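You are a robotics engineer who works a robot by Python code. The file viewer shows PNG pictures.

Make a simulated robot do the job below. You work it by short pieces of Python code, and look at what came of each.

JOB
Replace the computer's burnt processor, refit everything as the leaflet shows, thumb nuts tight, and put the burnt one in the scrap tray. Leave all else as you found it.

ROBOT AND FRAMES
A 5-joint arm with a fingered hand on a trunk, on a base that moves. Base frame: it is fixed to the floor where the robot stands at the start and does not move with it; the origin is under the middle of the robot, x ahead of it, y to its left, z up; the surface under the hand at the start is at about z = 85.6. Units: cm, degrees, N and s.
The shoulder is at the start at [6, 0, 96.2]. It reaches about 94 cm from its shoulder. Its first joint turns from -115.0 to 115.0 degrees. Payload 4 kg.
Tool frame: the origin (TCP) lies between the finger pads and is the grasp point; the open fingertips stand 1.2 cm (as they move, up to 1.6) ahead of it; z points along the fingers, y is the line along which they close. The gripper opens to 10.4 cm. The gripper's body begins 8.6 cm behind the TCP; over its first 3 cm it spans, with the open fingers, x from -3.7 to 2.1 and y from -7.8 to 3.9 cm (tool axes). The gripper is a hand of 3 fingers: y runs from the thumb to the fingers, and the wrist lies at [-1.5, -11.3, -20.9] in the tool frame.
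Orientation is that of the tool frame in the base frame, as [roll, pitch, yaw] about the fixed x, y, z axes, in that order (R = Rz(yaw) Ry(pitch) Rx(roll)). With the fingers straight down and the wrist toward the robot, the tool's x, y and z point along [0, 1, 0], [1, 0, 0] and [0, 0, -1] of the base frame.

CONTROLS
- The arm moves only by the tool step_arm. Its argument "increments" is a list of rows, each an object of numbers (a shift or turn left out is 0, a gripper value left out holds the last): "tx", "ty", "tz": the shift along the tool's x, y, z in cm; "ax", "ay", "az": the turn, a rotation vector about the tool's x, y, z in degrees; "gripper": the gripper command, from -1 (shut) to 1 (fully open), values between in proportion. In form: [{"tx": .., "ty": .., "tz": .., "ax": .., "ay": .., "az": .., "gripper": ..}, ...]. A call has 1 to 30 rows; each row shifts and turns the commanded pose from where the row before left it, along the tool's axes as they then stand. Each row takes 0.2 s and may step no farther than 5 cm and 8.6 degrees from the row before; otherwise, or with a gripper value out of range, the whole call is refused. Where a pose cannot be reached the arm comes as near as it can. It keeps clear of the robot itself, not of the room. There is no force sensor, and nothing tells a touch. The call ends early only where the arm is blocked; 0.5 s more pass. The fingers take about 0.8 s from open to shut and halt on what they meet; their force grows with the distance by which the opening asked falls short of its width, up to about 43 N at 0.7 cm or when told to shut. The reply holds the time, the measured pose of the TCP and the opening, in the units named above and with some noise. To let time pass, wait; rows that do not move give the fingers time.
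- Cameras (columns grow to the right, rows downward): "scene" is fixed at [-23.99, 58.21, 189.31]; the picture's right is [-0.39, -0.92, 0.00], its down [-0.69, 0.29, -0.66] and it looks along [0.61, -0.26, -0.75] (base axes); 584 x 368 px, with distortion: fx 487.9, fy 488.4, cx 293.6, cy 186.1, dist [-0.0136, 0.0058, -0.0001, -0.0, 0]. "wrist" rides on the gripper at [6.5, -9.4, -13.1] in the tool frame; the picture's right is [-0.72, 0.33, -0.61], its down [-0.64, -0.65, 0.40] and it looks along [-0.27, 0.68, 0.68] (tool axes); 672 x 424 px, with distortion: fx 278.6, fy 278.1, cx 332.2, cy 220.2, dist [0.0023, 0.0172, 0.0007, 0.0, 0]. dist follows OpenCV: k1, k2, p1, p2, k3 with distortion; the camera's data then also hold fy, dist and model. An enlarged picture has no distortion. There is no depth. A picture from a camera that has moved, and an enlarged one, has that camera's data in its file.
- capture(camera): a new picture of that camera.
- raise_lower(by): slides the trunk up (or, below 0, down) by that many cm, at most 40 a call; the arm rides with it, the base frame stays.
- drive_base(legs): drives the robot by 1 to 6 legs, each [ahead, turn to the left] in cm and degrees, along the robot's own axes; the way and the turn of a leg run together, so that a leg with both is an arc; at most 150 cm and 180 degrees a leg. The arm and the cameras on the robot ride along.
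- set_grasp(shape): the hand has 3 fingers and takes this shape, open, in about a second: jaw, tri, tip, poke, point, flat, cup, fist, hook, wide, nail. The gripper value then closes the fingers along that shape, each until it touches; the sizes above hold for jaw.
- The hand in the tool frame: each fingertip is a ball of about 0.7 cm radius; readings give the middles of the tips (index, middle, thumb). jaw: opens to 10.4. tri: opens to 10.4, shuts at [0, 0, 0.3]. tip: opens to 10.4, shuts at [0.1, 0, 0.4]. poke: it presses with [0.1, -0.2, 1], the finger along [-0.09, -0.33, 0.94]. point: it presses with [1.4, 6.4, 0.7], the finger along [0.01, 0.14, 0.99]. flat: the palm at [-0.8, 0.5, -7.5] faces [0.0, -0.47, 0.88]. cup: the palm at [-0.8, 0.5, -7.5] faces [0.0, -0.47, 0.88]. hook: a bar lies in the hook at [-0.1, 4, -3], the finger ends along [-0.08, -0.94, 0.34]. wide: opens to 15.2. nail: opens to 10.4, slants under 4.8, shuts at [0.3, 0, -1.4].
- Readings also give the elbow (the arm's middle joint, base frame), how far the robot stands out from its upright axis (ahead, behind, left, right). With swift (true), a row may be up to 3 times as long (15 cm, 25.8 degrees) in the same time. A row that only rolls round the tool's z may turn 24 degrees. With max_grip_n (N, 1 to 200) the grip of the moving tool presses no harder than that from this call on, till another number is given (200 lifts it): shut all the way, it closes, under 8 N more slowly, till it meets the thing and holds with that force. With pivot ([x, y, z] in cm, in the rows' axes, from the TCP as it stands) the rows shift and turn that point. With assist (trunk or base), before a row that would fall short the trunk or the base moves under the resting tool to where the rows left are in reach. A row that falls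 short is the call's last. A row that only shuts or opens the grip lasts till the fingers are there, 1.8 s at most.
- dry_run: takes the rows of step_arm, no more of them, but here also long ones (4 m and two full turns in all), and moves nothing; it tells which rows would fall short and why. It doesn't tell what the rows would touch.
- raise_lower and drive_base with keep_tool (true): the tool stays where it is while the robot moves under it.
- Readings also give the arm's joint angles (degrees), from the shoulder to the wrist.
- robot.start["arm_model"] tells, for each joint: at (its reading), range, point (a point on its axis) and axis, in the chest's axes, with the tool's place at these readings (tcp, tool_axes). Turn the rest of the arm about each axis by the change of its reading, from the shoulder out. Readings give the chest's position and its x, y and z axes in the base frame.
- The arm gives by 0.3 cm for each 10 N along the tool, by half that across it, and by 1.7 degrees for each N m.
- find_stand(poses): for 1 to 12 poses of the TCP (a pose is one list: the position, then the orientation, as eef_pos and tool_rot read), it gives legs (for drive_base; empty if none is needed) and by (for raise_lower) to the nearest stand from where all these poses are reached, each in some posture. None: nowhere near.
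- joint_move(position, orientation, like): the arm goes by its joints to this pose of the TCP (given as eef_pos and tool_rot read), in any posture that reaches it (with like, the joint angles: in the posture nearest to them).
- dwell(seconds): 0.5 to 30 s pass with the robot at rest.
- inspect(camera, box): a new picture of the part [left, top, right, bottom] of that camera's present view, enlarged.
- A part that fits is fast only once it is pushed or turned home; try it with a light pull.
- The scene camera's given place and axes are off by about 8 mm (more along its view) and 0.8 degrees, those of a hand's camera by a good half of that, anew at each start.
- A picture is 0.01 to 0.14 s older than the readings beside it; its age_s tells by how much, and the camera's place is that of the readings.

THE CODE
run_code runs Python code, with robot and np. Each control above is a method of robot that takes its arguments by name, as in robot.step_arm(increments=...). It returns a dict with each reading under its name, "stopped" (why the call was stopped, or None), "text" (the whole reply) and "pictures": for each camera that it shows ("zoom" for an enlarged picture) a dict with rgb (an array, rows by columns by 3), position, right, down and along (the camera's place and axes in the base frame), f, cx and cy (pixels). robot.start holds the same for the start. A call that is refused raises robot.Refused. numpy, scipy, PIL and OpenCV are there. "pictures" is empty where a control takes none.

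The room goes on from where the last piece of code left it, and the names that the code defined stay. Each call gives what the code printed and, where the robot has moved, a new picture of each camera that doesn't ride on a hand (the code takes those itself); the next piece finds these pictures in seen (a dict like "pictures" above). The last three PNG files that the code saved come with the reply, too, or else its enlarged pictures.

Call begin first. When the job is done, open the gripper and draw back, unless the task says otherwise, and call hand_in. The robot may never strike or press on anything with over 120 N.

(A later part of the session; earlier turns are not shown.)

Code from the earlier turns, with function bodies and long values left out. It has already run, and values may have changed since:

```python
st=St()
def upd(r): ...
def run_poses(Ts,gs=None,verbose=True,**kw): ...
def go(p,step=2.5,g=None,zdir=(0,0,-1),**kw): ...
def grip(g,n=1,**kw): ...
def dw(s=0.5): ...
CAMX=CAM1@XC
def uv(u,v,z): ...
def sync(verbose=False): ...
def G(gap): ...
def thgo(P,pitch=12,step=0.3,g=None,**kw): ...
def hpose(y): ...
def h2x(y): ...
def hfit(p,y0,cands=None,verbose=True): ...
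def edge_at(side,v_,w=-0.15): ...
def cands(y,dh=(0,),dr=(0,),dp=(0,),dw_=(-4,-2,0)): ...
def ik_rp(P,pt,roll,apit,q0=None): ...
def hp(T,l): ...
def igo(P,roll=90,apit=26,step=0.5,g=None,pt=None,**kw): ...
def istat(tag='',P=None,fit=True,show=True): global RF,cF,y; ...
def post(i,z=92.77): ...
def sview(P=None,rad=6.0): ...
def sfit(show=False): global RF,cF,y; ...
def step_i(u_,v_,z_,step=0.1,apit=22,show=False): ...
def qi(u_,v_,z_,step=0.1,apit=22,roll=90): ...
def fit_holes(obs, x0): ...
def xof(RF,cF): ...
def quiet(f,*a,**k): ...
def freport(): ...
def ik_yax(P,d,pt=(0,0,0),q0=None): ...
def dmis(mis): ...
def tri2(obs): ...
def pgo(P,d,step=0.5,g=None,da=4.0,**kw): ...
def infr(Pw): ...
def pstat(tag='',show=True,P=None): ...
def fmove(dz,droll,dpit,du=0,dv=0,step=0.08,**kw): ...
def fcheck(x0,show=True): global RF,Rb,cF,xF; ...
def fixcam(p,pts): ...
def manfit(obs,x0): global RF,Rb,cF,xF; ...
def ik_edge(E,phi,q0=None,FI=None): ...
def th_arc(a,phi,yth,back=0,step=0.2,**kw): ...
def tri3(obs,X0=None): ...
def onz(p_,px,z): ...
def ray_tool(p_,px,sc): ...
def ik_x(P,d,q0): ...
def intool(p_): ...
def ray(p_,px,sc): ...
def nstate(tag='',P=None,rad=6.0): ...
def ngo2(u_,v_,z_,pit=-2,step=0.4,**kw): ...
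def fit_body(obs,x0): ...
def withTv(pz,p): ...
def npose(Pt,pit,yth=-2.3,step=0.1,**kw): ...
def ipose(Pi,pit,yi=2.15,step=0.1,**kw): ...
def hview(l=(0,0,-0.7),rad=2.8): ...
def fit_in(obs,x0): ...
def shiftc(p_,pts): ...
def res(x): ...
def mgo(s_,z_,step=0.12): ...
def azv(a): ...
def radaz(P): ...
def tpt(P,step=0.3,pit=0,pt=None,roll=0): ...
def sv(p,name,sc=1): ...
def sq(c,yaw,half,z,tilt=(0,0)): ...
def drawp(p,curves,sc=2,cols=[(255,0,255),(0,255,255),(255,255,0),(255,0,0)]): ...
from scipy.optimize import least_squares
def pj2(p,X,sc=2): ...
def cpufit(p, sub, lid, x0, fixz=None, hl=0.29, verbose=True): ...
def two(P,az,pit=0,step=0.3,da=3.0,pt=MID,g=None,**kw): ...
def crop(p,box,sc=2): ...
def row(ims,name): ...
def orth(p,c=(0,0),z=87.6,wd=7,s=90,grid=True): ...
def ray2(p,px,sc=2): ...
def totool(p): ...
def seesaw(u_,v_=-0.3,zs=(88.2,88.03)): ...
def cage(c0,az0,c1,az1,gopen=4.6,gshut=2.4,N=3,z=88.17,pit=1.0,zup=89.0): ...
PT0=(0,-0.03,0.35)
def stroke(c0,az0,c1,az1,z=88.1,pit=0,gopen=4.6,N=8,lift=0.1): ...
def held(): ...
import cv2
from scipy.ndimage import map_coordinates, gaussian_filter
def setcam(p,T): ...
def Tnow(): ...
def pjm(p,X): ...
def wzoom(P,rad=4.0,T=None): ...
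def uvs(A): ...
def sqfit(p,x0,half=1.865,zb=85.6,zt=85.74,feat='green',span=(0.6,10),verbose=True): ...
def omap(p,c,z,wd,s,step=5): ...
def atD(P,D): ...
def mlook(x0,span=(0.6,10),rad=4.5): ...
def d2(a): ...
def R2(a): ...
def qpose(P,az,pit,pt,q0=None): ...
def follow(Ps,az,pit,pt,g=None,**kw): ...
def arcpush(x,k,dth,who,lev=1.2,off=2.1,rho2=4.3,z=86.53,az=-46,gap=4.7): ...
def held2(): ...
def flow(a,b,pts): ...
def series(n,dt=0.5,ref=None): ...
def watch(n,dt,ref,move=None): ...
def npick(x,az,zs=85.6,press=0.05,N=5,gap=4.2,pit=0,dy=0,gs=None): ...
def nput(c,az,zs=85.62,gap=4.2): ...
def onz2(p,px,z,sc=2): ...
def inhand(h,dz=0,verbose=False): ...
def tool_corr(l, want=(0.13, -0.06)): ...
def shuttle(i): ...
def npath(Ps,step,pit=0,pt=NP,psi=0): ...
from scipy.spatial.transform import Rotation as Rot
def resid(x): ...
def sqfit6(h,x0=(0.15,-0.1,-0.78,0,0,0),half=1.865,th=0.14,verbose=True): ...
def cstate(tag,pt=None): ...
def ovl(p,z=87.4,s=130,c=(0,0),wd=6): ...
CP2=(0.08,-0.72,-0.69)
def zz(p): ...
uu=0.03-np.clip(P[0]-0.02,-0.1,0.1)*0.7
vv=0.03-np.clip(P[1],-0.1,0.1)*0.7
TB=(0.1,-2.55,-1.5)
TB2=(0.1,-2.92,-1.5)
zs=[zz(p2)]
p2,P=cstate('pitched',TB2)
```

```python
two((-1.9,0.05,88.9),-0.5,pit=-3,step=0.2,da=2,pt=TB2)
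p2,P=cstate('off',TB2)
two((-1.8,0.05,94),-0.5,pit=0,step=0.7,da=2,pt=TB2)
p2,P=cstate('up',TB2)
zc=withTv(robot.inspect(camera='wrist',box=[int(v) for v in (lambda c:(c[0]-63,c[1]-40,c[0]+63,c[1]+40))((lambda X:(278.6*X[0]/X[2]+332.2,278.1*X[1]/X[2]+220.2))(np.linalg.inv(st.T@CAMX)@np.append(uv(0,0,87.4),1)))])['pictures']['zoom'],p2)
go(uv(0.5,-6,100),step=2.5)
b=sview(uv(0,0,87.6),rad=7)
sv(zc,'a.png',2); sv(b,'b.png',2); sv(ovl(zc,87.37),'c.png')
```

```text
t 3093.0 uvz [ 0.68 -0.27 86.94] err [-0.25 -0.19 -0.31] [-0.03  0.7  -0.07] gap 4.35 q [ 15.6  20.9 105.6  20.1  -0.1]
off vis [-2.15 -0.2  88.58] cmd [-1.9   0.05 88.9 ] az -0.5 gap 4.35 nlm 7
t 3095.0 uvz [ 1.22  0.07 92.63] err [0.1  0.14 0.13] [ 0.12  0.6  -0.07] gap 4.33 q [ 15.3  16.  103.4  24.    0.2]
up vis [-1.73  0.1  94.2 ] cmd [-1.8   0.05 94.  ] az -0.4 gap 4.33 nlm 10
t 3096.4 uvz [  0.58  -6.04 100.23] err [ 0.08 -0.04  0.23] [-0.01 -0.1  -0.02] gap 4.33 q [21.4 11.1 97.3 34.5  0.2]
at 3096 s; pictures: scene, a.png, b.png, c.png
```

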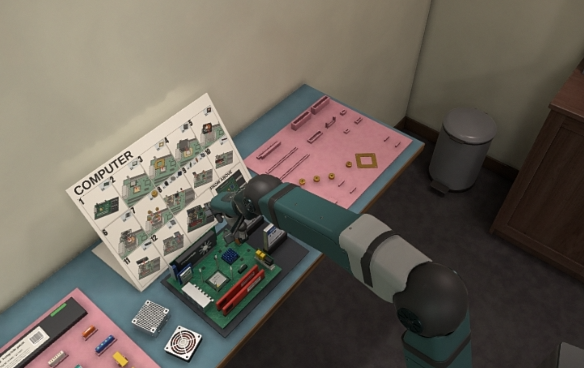

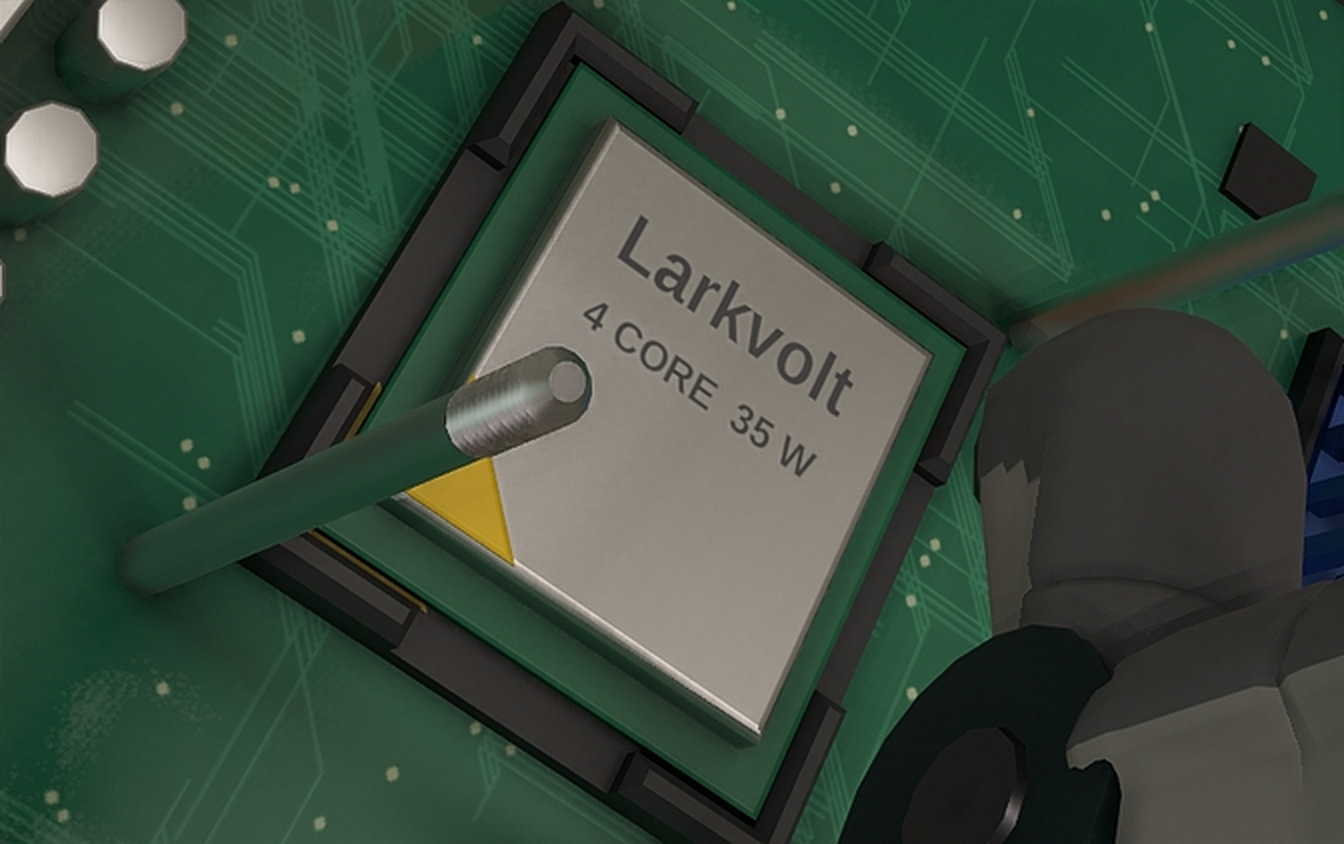

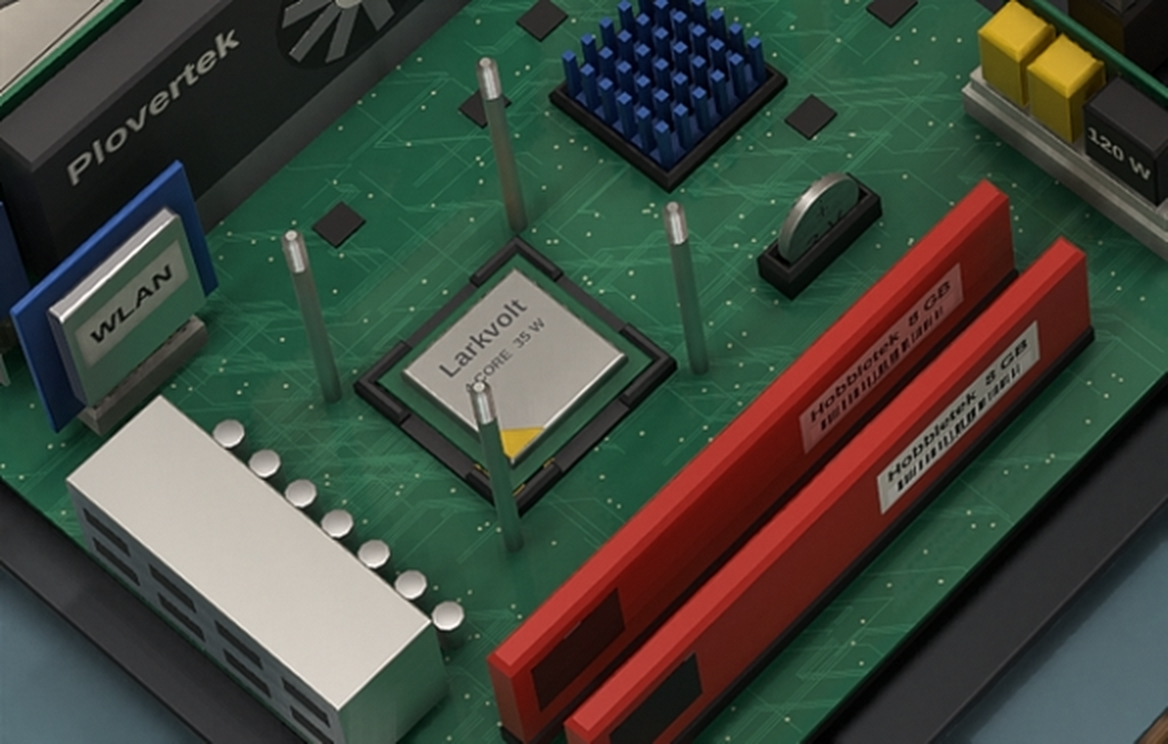

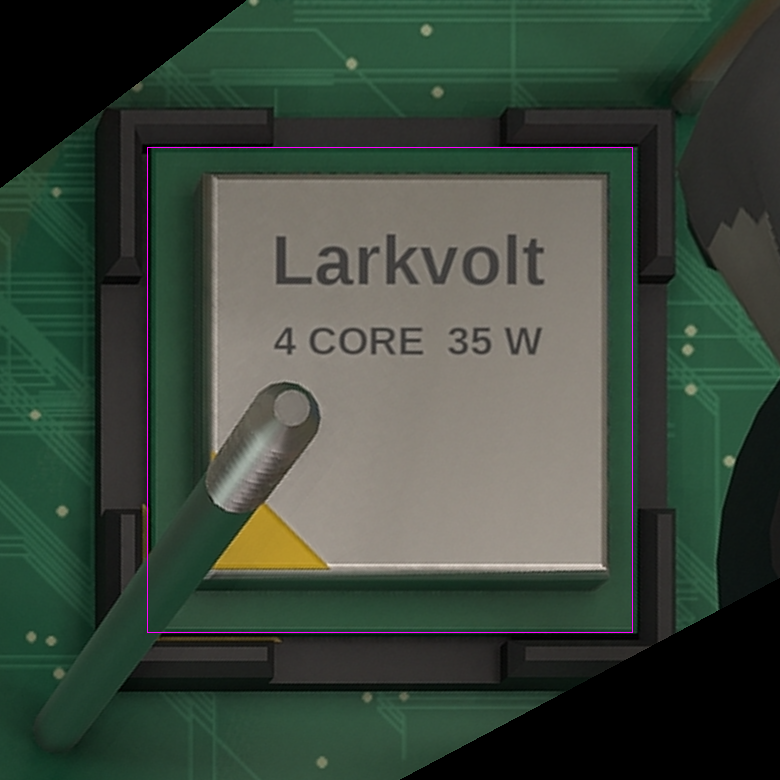

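```python
r=robot.set_grasp(shape='tip'); upd(r); st.g=1.0
grip(G(0.8),3,max_grip_n=4)
two((0,0.15,96),0,pit=0,step=2.5,pt=PT0)
two((0,0.15,92.5),0,pit=0,step=1.5,pt=PT0); sync()
two((0,0.15,88.9),0,pit=0,step=0.6,pt=PT0)
two((0,0.15,88.2),0,pit=0,step=0.15,pt=PT0)
p1=nstate('press')
two((0,0.15,90),0,pit=0,step=0.5,pt=PT0)
two((0,0.15,96),0,pit=0,step=1.5,pt=PT0)
go(uv(0,-10,102),step=3); go(uv(-1,-30,102),step=4.5); go(uv(-3,-45,97),step=4)
s0=robot.start['pictures']['scene']['rgb']; s1=robot.capture(camera='scene')['pictures']['scene']['rgb']
row([crop({'rgb':s0},(150,185,340,345),4),crop({'rgb':s1},(150,185,340,345),4)],'a.png')
b=sview(uv(0,0,88.5),rad=11); sv(b,'b.png',2)
```

```text
t 3099.9 uvz [  0.57  -6.07 100.21] err [ 0.07 -0.07  0.21] [-0.01 -0.1  -0.02] gap 0.66 q [21.4 11.1 97.3 34.5  0.1]
t 3101.1 uvz [-0.    0.06 96.59] err [-0.03 -0.09  0.24] [-0.01  0.2  -0.07] gap 0.64 q [ 15.1  11.8 102.5  28.8  -0.1]
t 3102.1 uvz [ 0.04  0.02 92.85] err [ 0.01 -0.14  0.  ] [ 0.09  0.1  -0.17] gap 0.64 q [ 15.2  14.  105.9  23.3  -0.2]
t 3103.9 uvz [ 0.21  0.03 89.33] err [ 0.18 -0.12  0.08] [ 0.09  0.1  -0.17] gap 0.64 q [ 15.2  16.8 108.4  17.9  -0.2]
t 3105.1 uvz [ 0.06  0.18 88.91] err [0.03 0.03 0.36] [ 0.09 -0.1  -0.17] gap 0.65 q [ 15.1  17.2 108.9  16.8  -0.1]
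press tcp [ 0.07  0.07 88.82] err [ 0.04 -0.08  0.27] idx [1.09, 0.14, 88.49] th [-1.15, 0.06, 88.51] | loc [[0.08, 1.02, 0.33], [-0.9, -0.35, -4.68], [-0.01, -1.22, 0.31]] gap 0.65 nlm 9
t 3106.4 uvz [-0.    0.14 90.47] err [-0.03 -0.01  0.12] [ 0.09  0.1  -0.17] gap 0.78 q [ 15.1  15.8 108.1  19.3  -0.1]
t 3107.9 uvz [ 0.01  0.26 96.29] err [-0.02  0.11 -0.06] [ 0.19  0.1  -0.17] gap 0.86 q [ 15.1  11.9 102.9  28.3  -0.1]
t 3109.0 uvz [  0.25  -9.93 102.13] err [0.25 0.07 0.13] [0.33 0.14 0.08] gap 0.86 q [25.3 11.  94.5 37.7  0.3]
t 3110.6 uvz [ -0.83 -30.05 101.84] err [ 0.17 -0.05 -0.16] [ 0.13 -0.19  0.03] gap 0.86 q [44.  20.  82.9 40.   0.3]
t 3111.9 uvz [ -2.74 -44.98  97.1 ] err [0.26 0.02 0.1 ] [ 0.22 -0.06 -0.05] gap 0.86 q [55.8 33.8 69.4 39.9  0.3]
at 3112 s; pictures: scene, a.png, b.png
```

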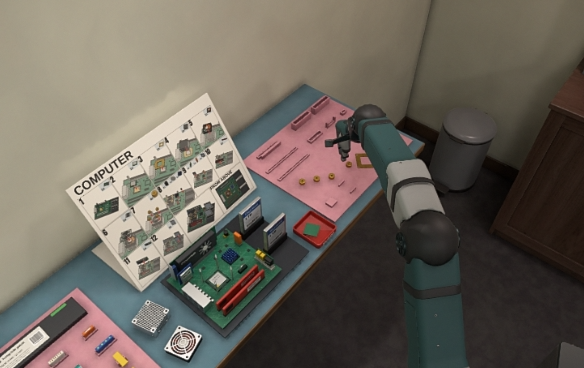

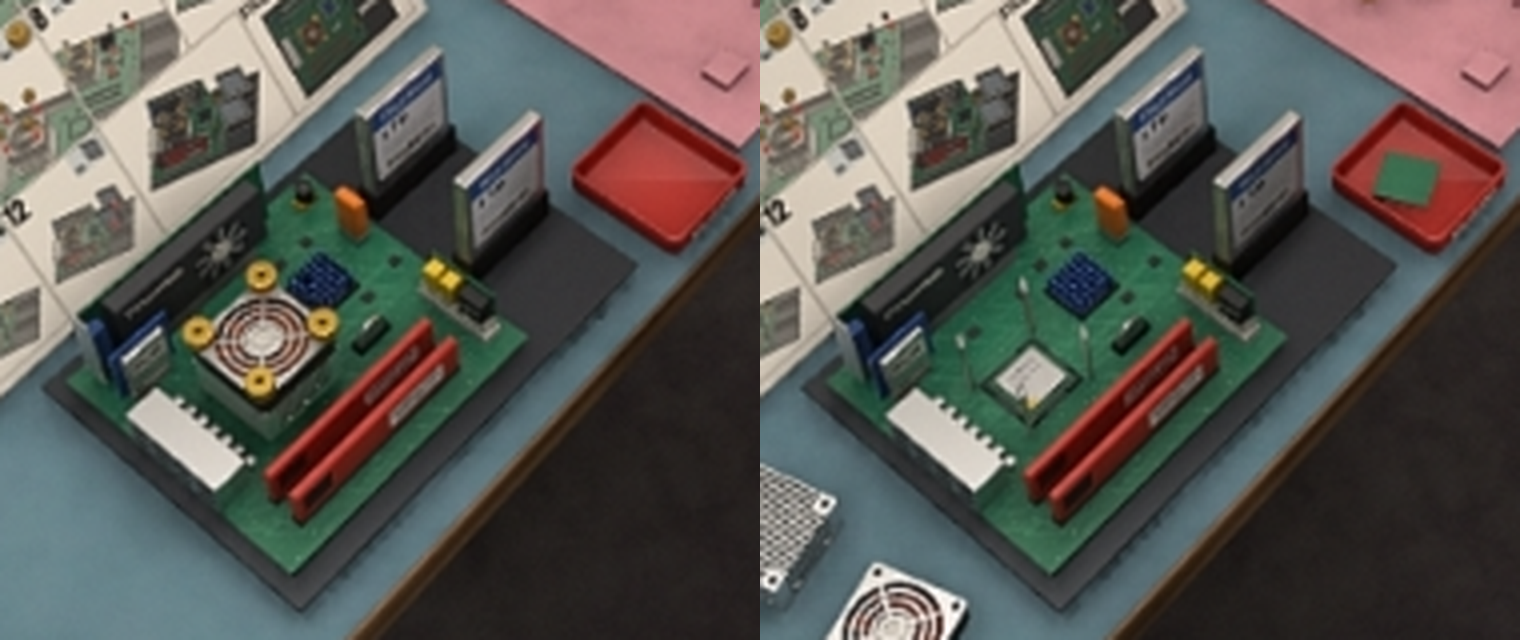

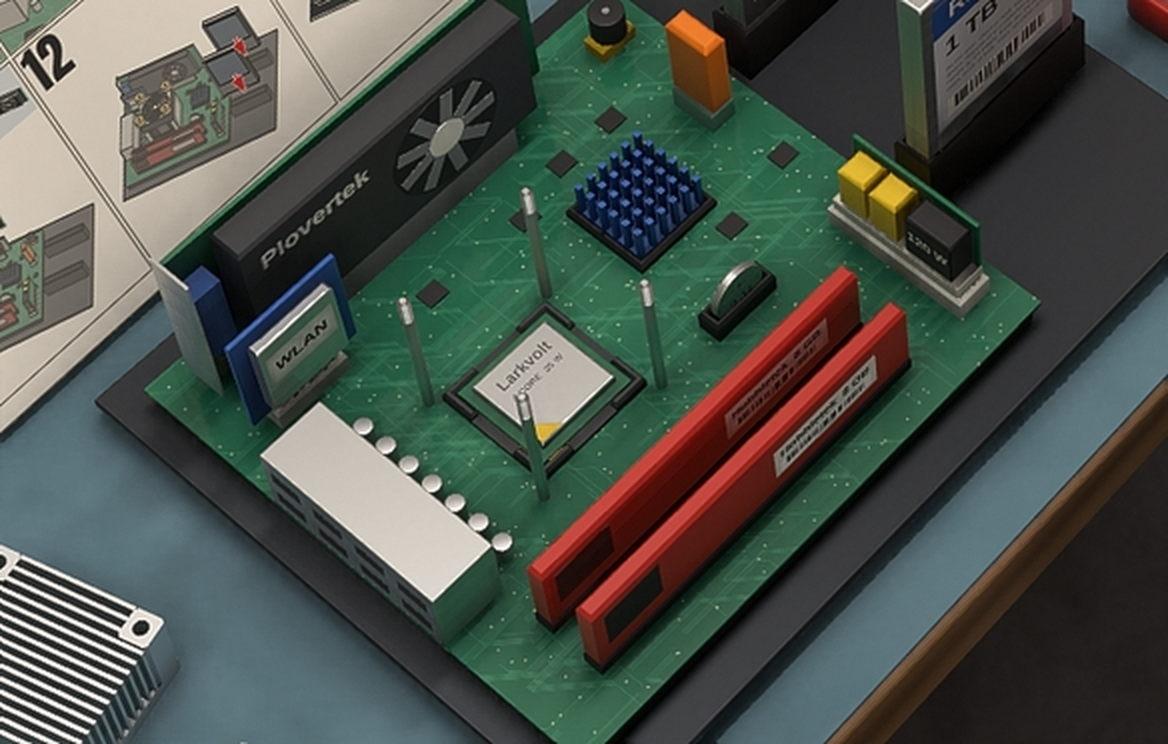

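```python
r=robot.set_grasp(shape='nail'); upd(r); st.g=1.0
grip(G(1.9),3,max_grip_n=5)
npath([(-8.0,-54.5,90.5)],2.5); sync()
pw=wzoom(uv(-5,-56.8,85.7),6)
xf=sqfit(pw,(-5,-56.8,-47),half=3.0,zt=85.75,feat='y',span=(1.0,8))
sv(drawp(pw,[sq(xf[:2],xf[2],3.0,85.75),sq(xf[:2],xf[2],1.625,85.75)]),'a.png')
print(radaz(tuple(xf[:2]-2.31*d2(xf[2]))),st.r['fingertips'])
```

```text
t 3116.0 uvz [ -2.86 -45.05  97.08] err [ 0.14 -0.05  0.08] [ 0.08 -0.07  0.05] gap 1.88 q [55.9 33.7 69.7 39.6  0.2]
t 3117.5 uvz [ -7.81 -54.71  89.6 ] err [ 0.28 -0.07 -0.15] [ 0.15 -0.13 -0.02] gap 1.87 q [64.4 42.5 66.9 33.4  0.3]
sq [ -3.78 -57.11 -48.02] score 0.63
-48.39132396309246 [[0.3, 1.72, -1.28], [-0.9, -0.35, -4.68], [0.16, -1.76, -1.47]]
at 3118 s; pictures: scene, a.png
```

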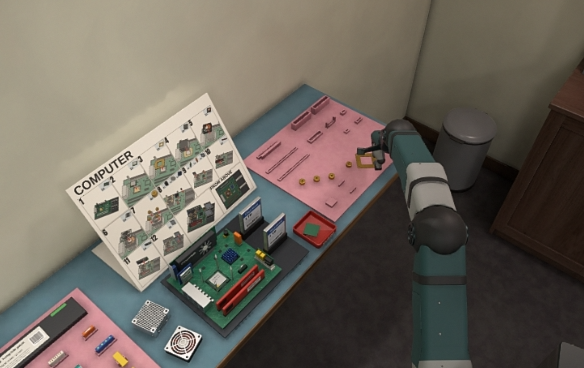

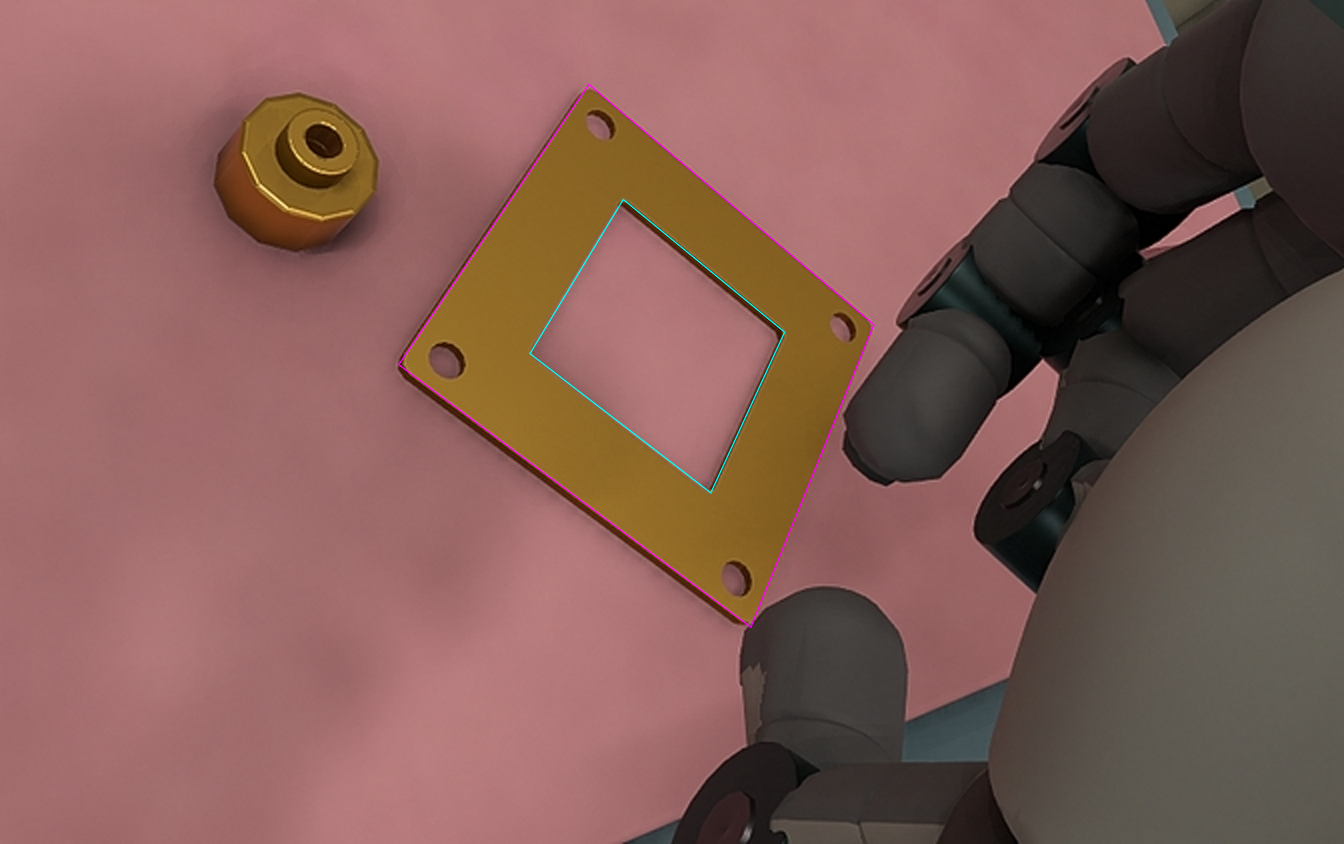

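```python
NP=(0.15,-0.08,-0.75)
azf=xf[2]; cs=xf[:2]-2.31*d2(azf)
two((cs[0],cs[1],86.4),azf,pit=0,step=1.0,pt=NP); sync()
two((cs[0],cs[1],85.8),azf,pit=0,step=0.25,pt=NP)
pw=wzoom(uv(xf[0],xf[1],85.7),5); xg=sqfit(pw,xf,half=3.0,zt=85.75,feat='y',span=(0.4,3))
print(hp(Tnow(),NP),xg[:2]-2.31*d2(xg[2]))
cs=cs+(xg[:2]-2.31*d2(xg[2])-hp(Tnow(),NP)[:2])
two((cs[0],cs[1],85.52),azf,pit=0,step=0.12,pt=NP)
def heldf(): return robot.inspect(camera='wrist',box=[262,190,430,310])['pictures']['zoom']
h0=heldf()
grip(-1,1,max_grip_n=8); dw(0.5); print(st.r['fingertips'])
h1=heldf()
two((cs[0],cs[1],86.3),azf,pit=0,step=0.12,pt=NP)
h2=heldf(); print(st.r['fingertips'],st.r['finger_gap'])
row([h1['rgb'],h2['rgb']],'a.png'); sv(h0,'b.png')
```

```text
t 3118.9 uvz [ -5.31 -55.51  85.67] err [0.08 0.05 0.02] [ 0.25  0.02 -0.06] gap 1.87 q [63.2 49.8 60.4 33.  -0.4]
t 3119.9 uvz [ -5.19 -55.61  85.  ] err [ 0.2  -0.04 -0.05] [ 0.25  0.03 -0.06] gap 1.87 q [63.2 50.  61.  32.2 -0.3]
sq [ -3.78 -57.17 -48.07] score 0.34
[ -5.23 -55.42  85.77] [ -5.32 -55.45]
t 3120.9 uvz [ -5.28 -55.62  84.88] err [ 0.21 -0.02  0.11] [ 0.21 -0.08 -0.06] gap 2.01 q [63.3 49.9 61.4 31.8 -0.4]
t 3121.6 uvz [ -5.38 -55.57  84.85] err [0.11 0.03 0.08] [ 0.07 -0.07 -0.05] gap 1.12 q [63.3 49.9 61.3 31.8 -0.4]
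[[0.4, 1.1, -1.42], [-0.85, -0.44, -5.05], [0.2, -1.42, -1.51]]
t 3123.7 uvz [ -5.49 -55.67  85.45] err [-0.01 -0.07 -0.1 ] [ 0.21  0.07 -0.06] gap 0.79 q [63.4 49.6 61.  32.6 -0.5]
[[0.33, 1.0, -1.3], [-0.92, -0.31, -5.95], [0.22, -1.4, -1.5]] 0.79
at 3124 s; pictures: scene, a.png, b.png
```

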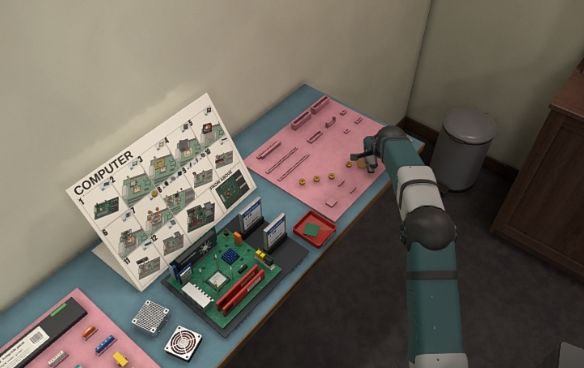

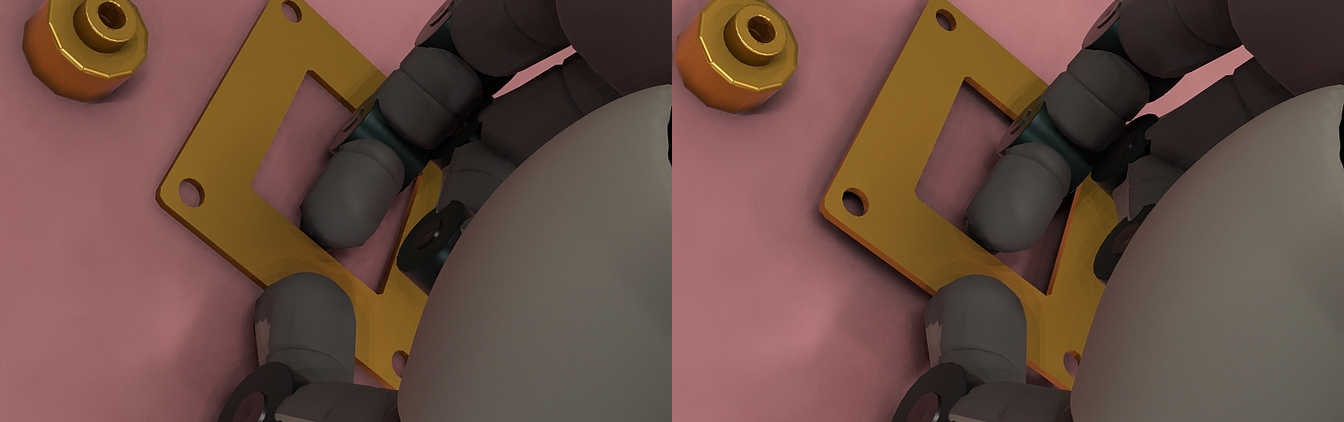

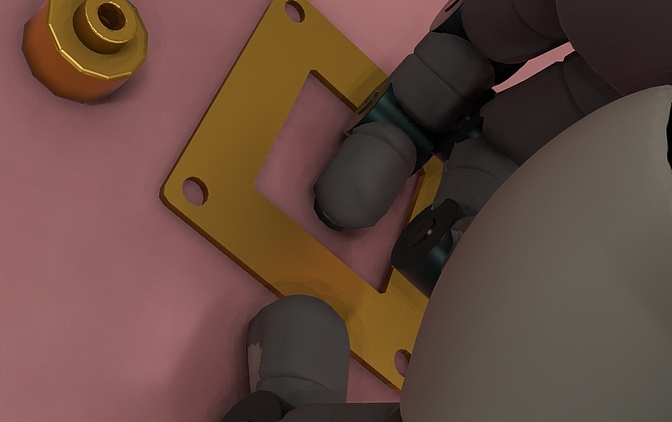

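```python
two((cs[0],cs[1],86.9),azf,pit=0,step=0.15,pt=NP)
def heldw(): return robot.inspect(camera='wrist',box=[262,165,450,330])['pictures']['zoom']
hw=heldw(); print(st.r['finger_gap'])
dw(5); hw2=heldw(); print(st.r['finger_gap'])
row([hw['rgb'],hw2['rgb']],'a.png')
sv(sview(uv(xf[0],xf[1],86.5),rad=6),'b.png',1.5)
```

```text
t 3124.9 uvz [ -5.47 -55.69  86.12] err [ 0.01 -0.09 -0.03] [ 0.14 -0.01 -0.06] gap 0.79 q [63.4 49.3 60.4 33.5 -0.5]
0.79
0.79
at 3130 s; pictures: scene, a.png, b.png
```

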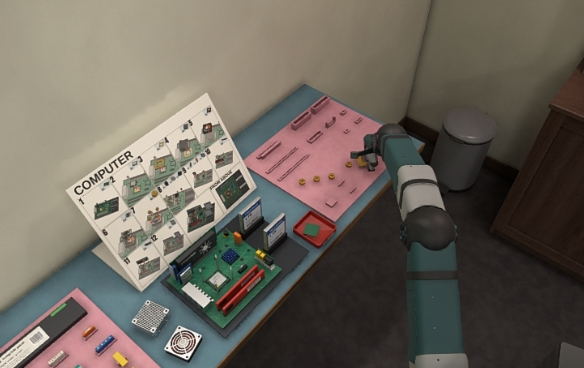

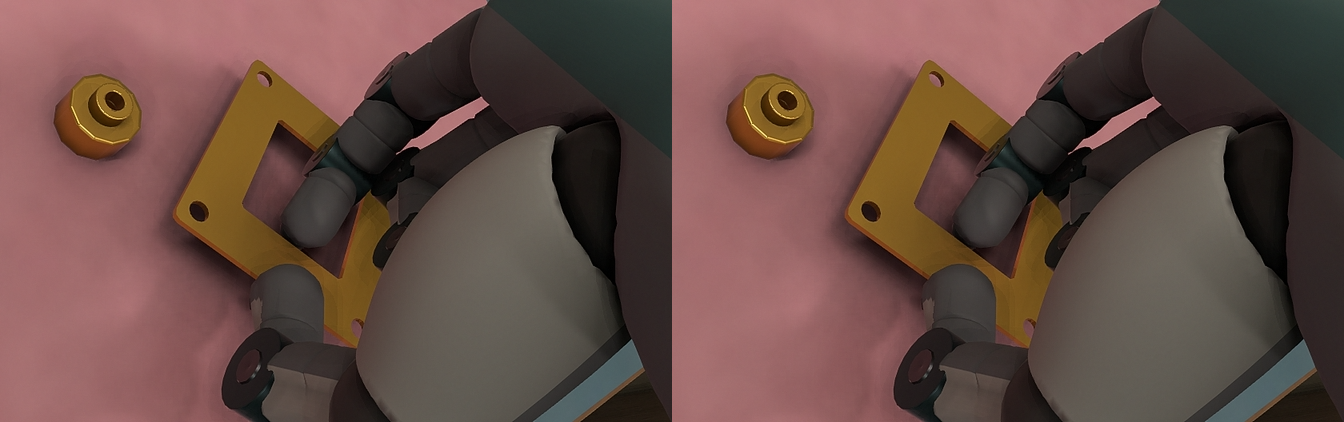

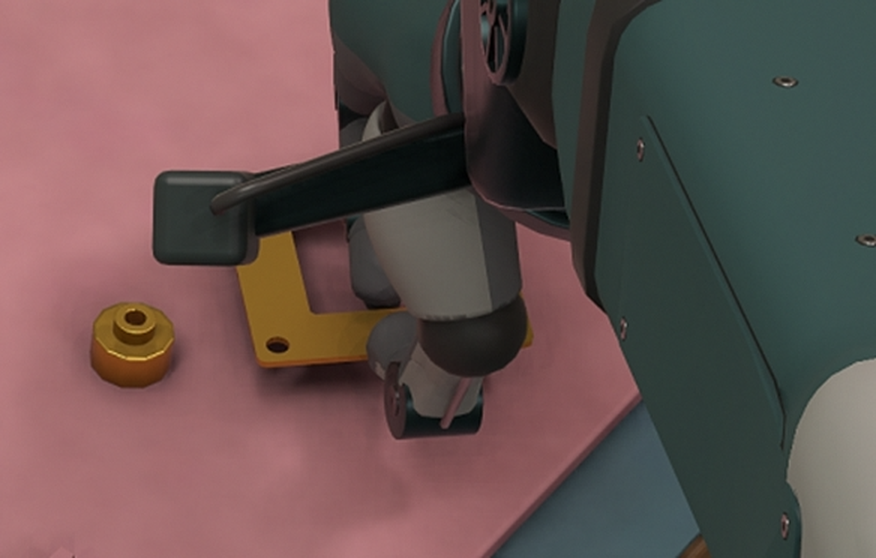

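```python
def heldw(): return robot.inspect(camera='wrist',box=[280,180,420,305])['pictures']['zoom']
def frame_model():
    # top-face curves in the frame's own axes (x left, y far, z down); each point with outward normal of the brass
    P=[];N=[]
    for k in range(4):
        n=d2(90*k); e=np.array([-n[1],n[0]])
        for t in np.linspace(-2.6,2.6,27): P.append(n*3.0+t*e); N.append(n)
        for t in np.linspace(-1.45,1.45,15): P.append(n*1.625+t*e); N.append(-n)
    for a in (1,-1):
        for b_ in (1,-1):
            for t in range(0,360,20): P.append(np.array([a*2.5,b_*2.5])+0.25*d2(t)); N.append(-d2(t))
    return np.array(P),np.array(N)
FP,FN=frame_model()
def brass(p):
    im=p['rgb'].astype(float); s=im.sum(2)+30
    return gaussian_filter(np.minimum((im[...,1]-im[...,2])/s,1.5*(im[...,0]-im[...,1]+6)/s+0.06),0.7)
def framefit(p,x0,ws=(0.4,0.2,0.1),th=0.15,prior=None,verbose=True):
    # p must carry the camera in the frame in which x0 is given (tool frame: z down)
    F=brass(p); x=np.array(x0,float); cam=np.array(p['position'])
    def pts(x,o):
        R=Rot.from_rotvec(np.radians(x[3:6])).as_matrix(); cl=R.T@(cam-x[:3])
        z=np.where(((cl[:2]-FP)*FN).sum(1)>0,th,0.0)
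        return pjm(p,x[:3]+np.c_[FP+FN*o,z]@R.T)
    for w in ws:
        os_=np.linspace(-w,w,25); P=np.array([pts(x,o) for o in os_])
        Vv=map_coordinates(F,[P[...,1],P[...,0]],order=1,mode='constant',cval=0)
        I=[];Q=[]
        for j in range(len(FP)):
            v_=Vv[:,j]; hi=np.percentile(v_[:10],70); lo=v_[12:].min()
            if hi>0.13 and lo<0.06:
                m=0.5*(hi+lo); idx=np.where((v_[:-1]>m)&(v_[1:]<=m))[0]
                if len(idx):
                    i=idx[np.argmin(abs(idx-12))]; f=(v_[i]-m)/(v_[i]-v_[i+1]); I.append(j); Q.append(P[i,j]*(1-f)+P[i+1,j]*f)
        I=np.array(I);Q=np.array(Q)
        R=Rot.from_rotvec(np.radians(x[3:6])).as_matrix()
        E=np.c_[-FN[:,1],FN[:,0],np.zeros(len(FN))]@R.T; X0=x[:3]+np.c_[FP,np.zeros(len(FP))]@R.T
        tg=pjm(p,X0+0.05*E)-pjm(p,X0); tg/=np.linalg.norm(tg,axis=1)[:,None]; nr=np.c_[-tg[:,1],tg[:,0]][I]
        def res(y):
            r=((pts(y,0)[I]-Q)*nr).sum(1)
            return r if prior is None else np.r_[r,(y-prior[0])/prior[1]]
        so=least_squares(res,x,loss='cauchy',f_scale=0.7); x=so.x
    if verbose: print('frame',np.round(x,2),len(I),'med',np.round(np.median(abs(so.fun)),2))
    im=cv2.resize(p['rgb'],None,fx=2,fy=2,interpolation=cv2.INTER_CUBIC)
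    for q_ in pts(x,0): cv2.circle(im,tuple(np.round((q_+0.5)*2-0.5).astype(int)),1,(0,255,255),-1)
    return x,im
hw=heldw()
best=None
for tx in (0,8,14):
    x0=np.array([0.15,-0.1+2.31,-0.75+2.31*np.radians(tx),tx,0,0])
    x,im=framefit(setcam(hw,np.eye(4)),x0)
sv(im,'a.png'); xF=x
```

```text
frame [ 0.26  2.19 -0.65  1.78 -2.66 -1.59] 154 med 0.28
frame [ 0.24  2.23 -0.59  2.33 -2.91 -1.4 ] 120 med 0.3
frame [ 0.25  2.22 -0.61  2.13 -2.87 -1.44] 104 med 0.28
at 3130 s; pictures: a.png
```

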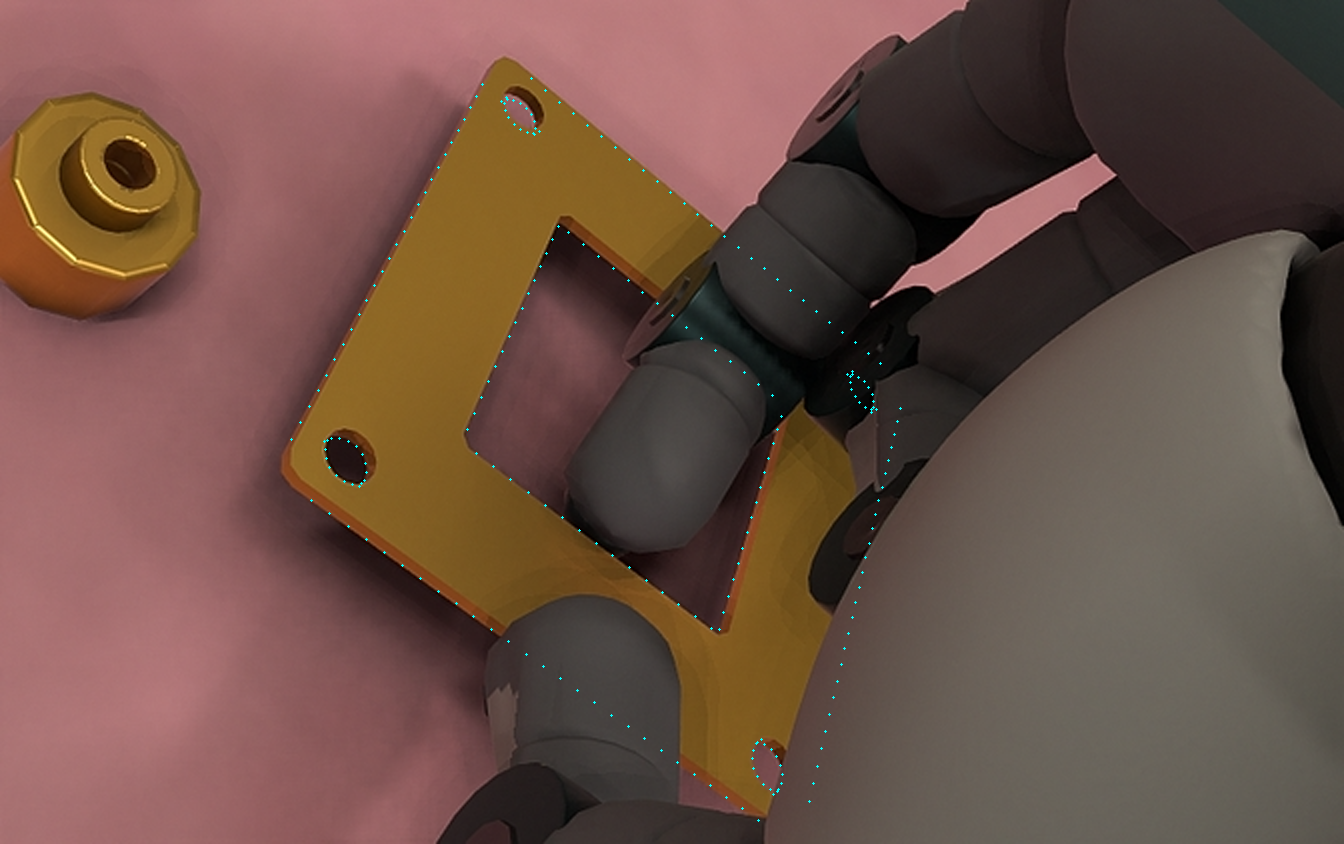

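```python
def fshuttle():
    a=np.array([cs[0],cs[1]]); d=d2(azf-90)
    Ps=[(*a,87.3),(*(a+1.8*d),87.3),(*(a+3.6*d),87.3),(*(a+3.6*d),86.6),(*(a+1.8*d),86.6),(*a,86.6),(*a,87.3),(*a,86.6)]
    r0=radaz(tuple(a)); azs=[azf+radaz(P[:2])-r0 for P in Ps]
    run_poses(follow(Ps,azs,0,NP),verbose=False)
for i in range(8):
    fshuttle(); hw=heldw(); print(round(st.r['time']),st.r['finger_gap'],end=' ')
    if st.r['finger_gap']<0.2: break
    xF,im=framefit(setcam(hw,np.eye(4)),xF)
sv(im,'a.png')
```

```text
3132 0.83 frame [ 0.23  2.12 -0.93 -3.31 -4.78  1.23] 151 med 0.36
3134 0.02
at 3134 s; pictures: scene, a.png
```

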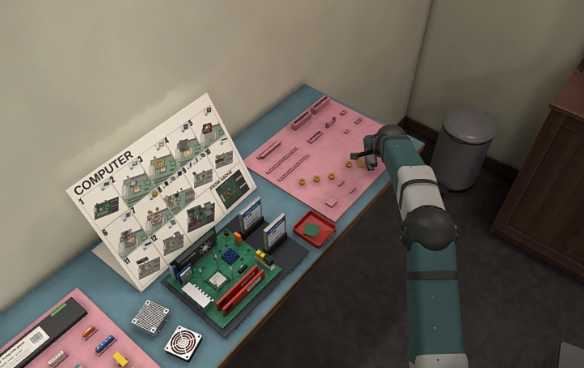

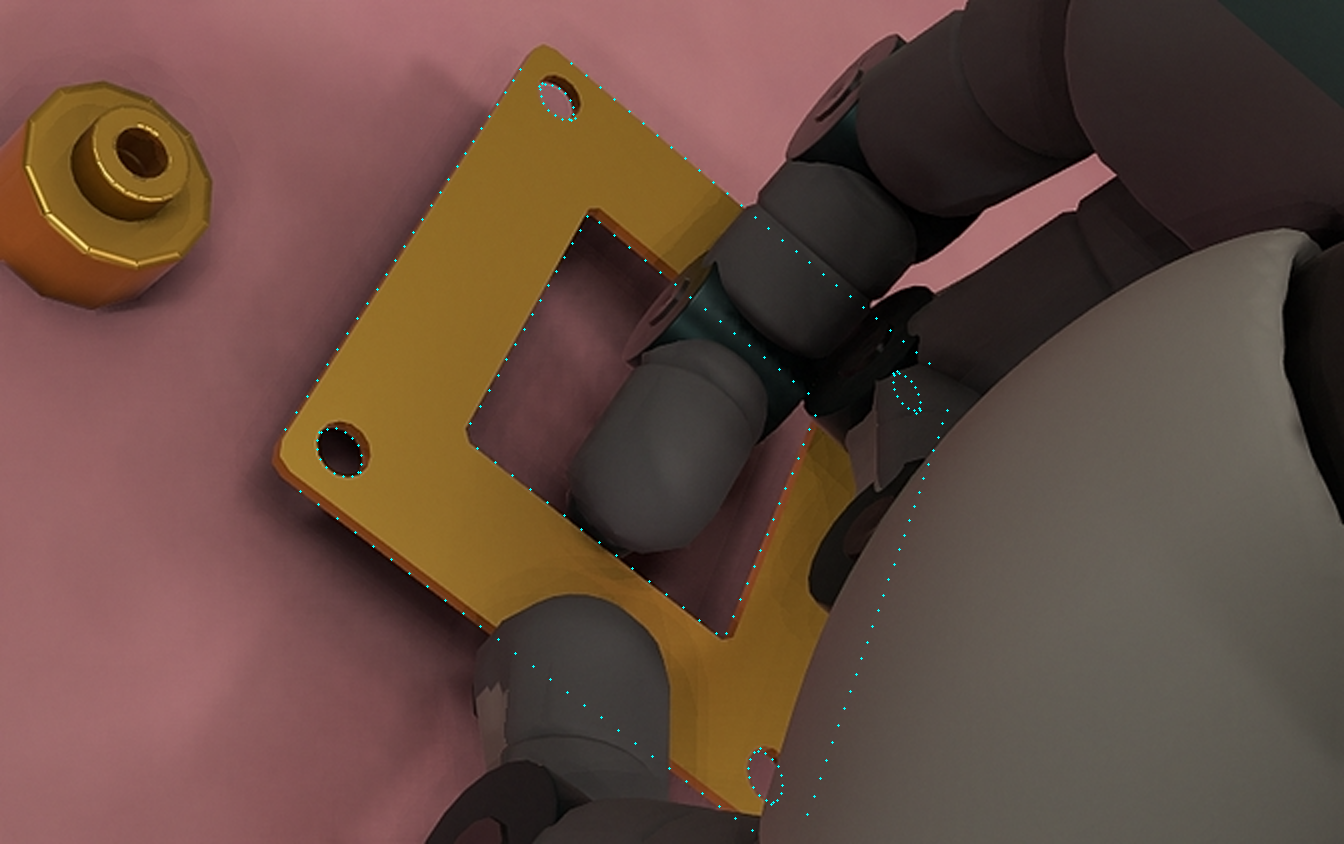

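```python
def flook(x0,span=(1.2,12),rad=6):
    pw=wzoom(uv(x0[0],x0[1],85.7),rad); x=sqfit(pw,x0,half=3.0,zt=85.75,feat='y',span=span)
    return x,drawp(pw,[sq(x[:2],x[2],3.0,85.75),sq(x[:2],x[2],1.625,85.75)],sc=1)
npath([(cs[0],cs[1],87.5),(-8.0,-54.5,90.0)],1.2); grip(G(1.9),2); sync()
xf,im=flook(xf,span=(2.0,15))
sv(im,'a.png',1.5); print(radaz(tuple(xf[:2]-2.31*d2(xf[2]))))
```

```text
t 3135.6 uvz [ -8.06 -54.56  89.22] err [ 0.04  0.09 -0.03] [0.03 0.16 0.28] gap 0.02 q [64.4 42.2 67.9 32.8  0. ]
t 3136.7 uvz [ -8.05 -54.56  89.19] err [ 0.05  0.09 -0.06] [0.11 0.23 0.28] gap 1.94 q [64.4 42.3 67.8 32.9  0. ]
sq [ -3.75 -57.74 -47.99] score 0.28
-48.68990717818625
at 3137 s; pictures: scene, a.png
```

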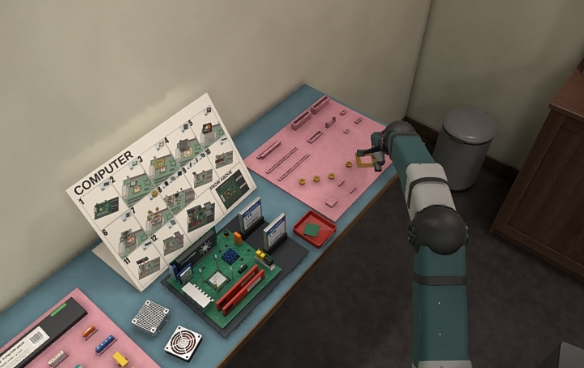

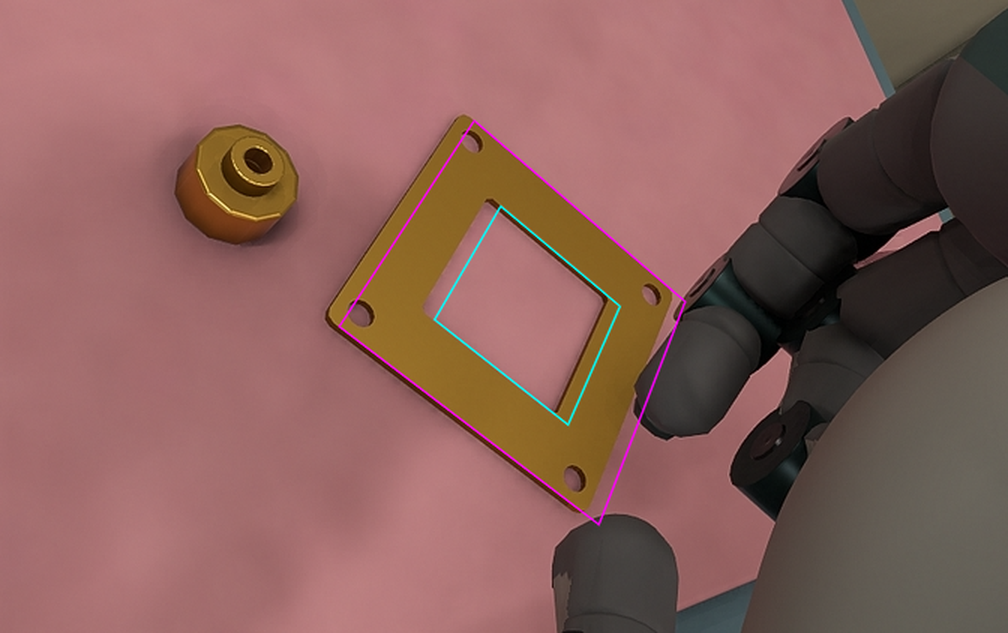

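```python
xf,im=flook(xf+np.array([0.25,0.2,0]),span=(0.45,4))
def fpick(xf,N,press=0.15,pit=0,wait=2.0,gap=1.8):
    azf=xf[2]; cs=xf[:2]-2.31*d2(azf)
    two((cs[0],cs[1],86.3),azf,pit=pit,step=1.0,pt=NP,g=G(gap),verbose=False); sync()
    two((cs[0],cs[1],85.62-press),azf,pit=pit,step=0.2,pt=NP)
    grip(-1,1,max_grip_n=N)
    for i in range(int(wait/0.5)): quiet(dw,0.5); print(st.r['finger_gap'],end=' ')
    print(st.r['fingertips'])
    return cs,azf
cs,azf=fpick(xf,16)
h1=heldw()
two((cs[0],cs[1],86.3),azf,pit=0,step=0.12,pt=NP)
hw=heldw(); print(st.r['finger_gap'],st.r['fingertips'])
xF,im=framefit(setcam(hw,np.eye(4)),np.array([0.15,2.2,-0.75,0,0,0]))
sv(im,'a.png'); sv(h1,'b.png')
```

```text
sq [ -3.51 -57.53 -48.01] score 0.61
t 3139.5 uvz [ -5.08 -55.83  84.81] err [0.04 0.14 0.09] [ 0.04 -0.34 -0.06] gap 1.94 q [63.3 50.7 60.1 32.  -0.4]
t 3140.8 uvz [ -5.07 -55.83  84.83] err [0.04 0.14 0.11] [-0.03 -0.27  0.14] gap 0.97 q [63.3 50.8 60.  32.1 -0.4]
0.85 0.85 0.85 0.85 [[0.36, 1.18, -1.41], [-0.86, -0.35, -5.71], [0.31, -1.49, -1.51]]
t 3144.6 uvz [ -4.97 -55.9   85.5 ] err [ 0.15  0.07 -0.05] [ 0.06 -0.07  0.04] gap 0.78 q [63.3 50.4 59.5 33.  -0.5]
0.78 [[0.37, 1.14, -1.29], [-0.86, -0.35, -5.71], [0.31, -1.49, -1.51]]
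frame [ 0.07  2.22 -0.69  1.7  -0.87  1.17] 149 med 0.33
at 3145 s; pictures: scene, a.png, b.png
```

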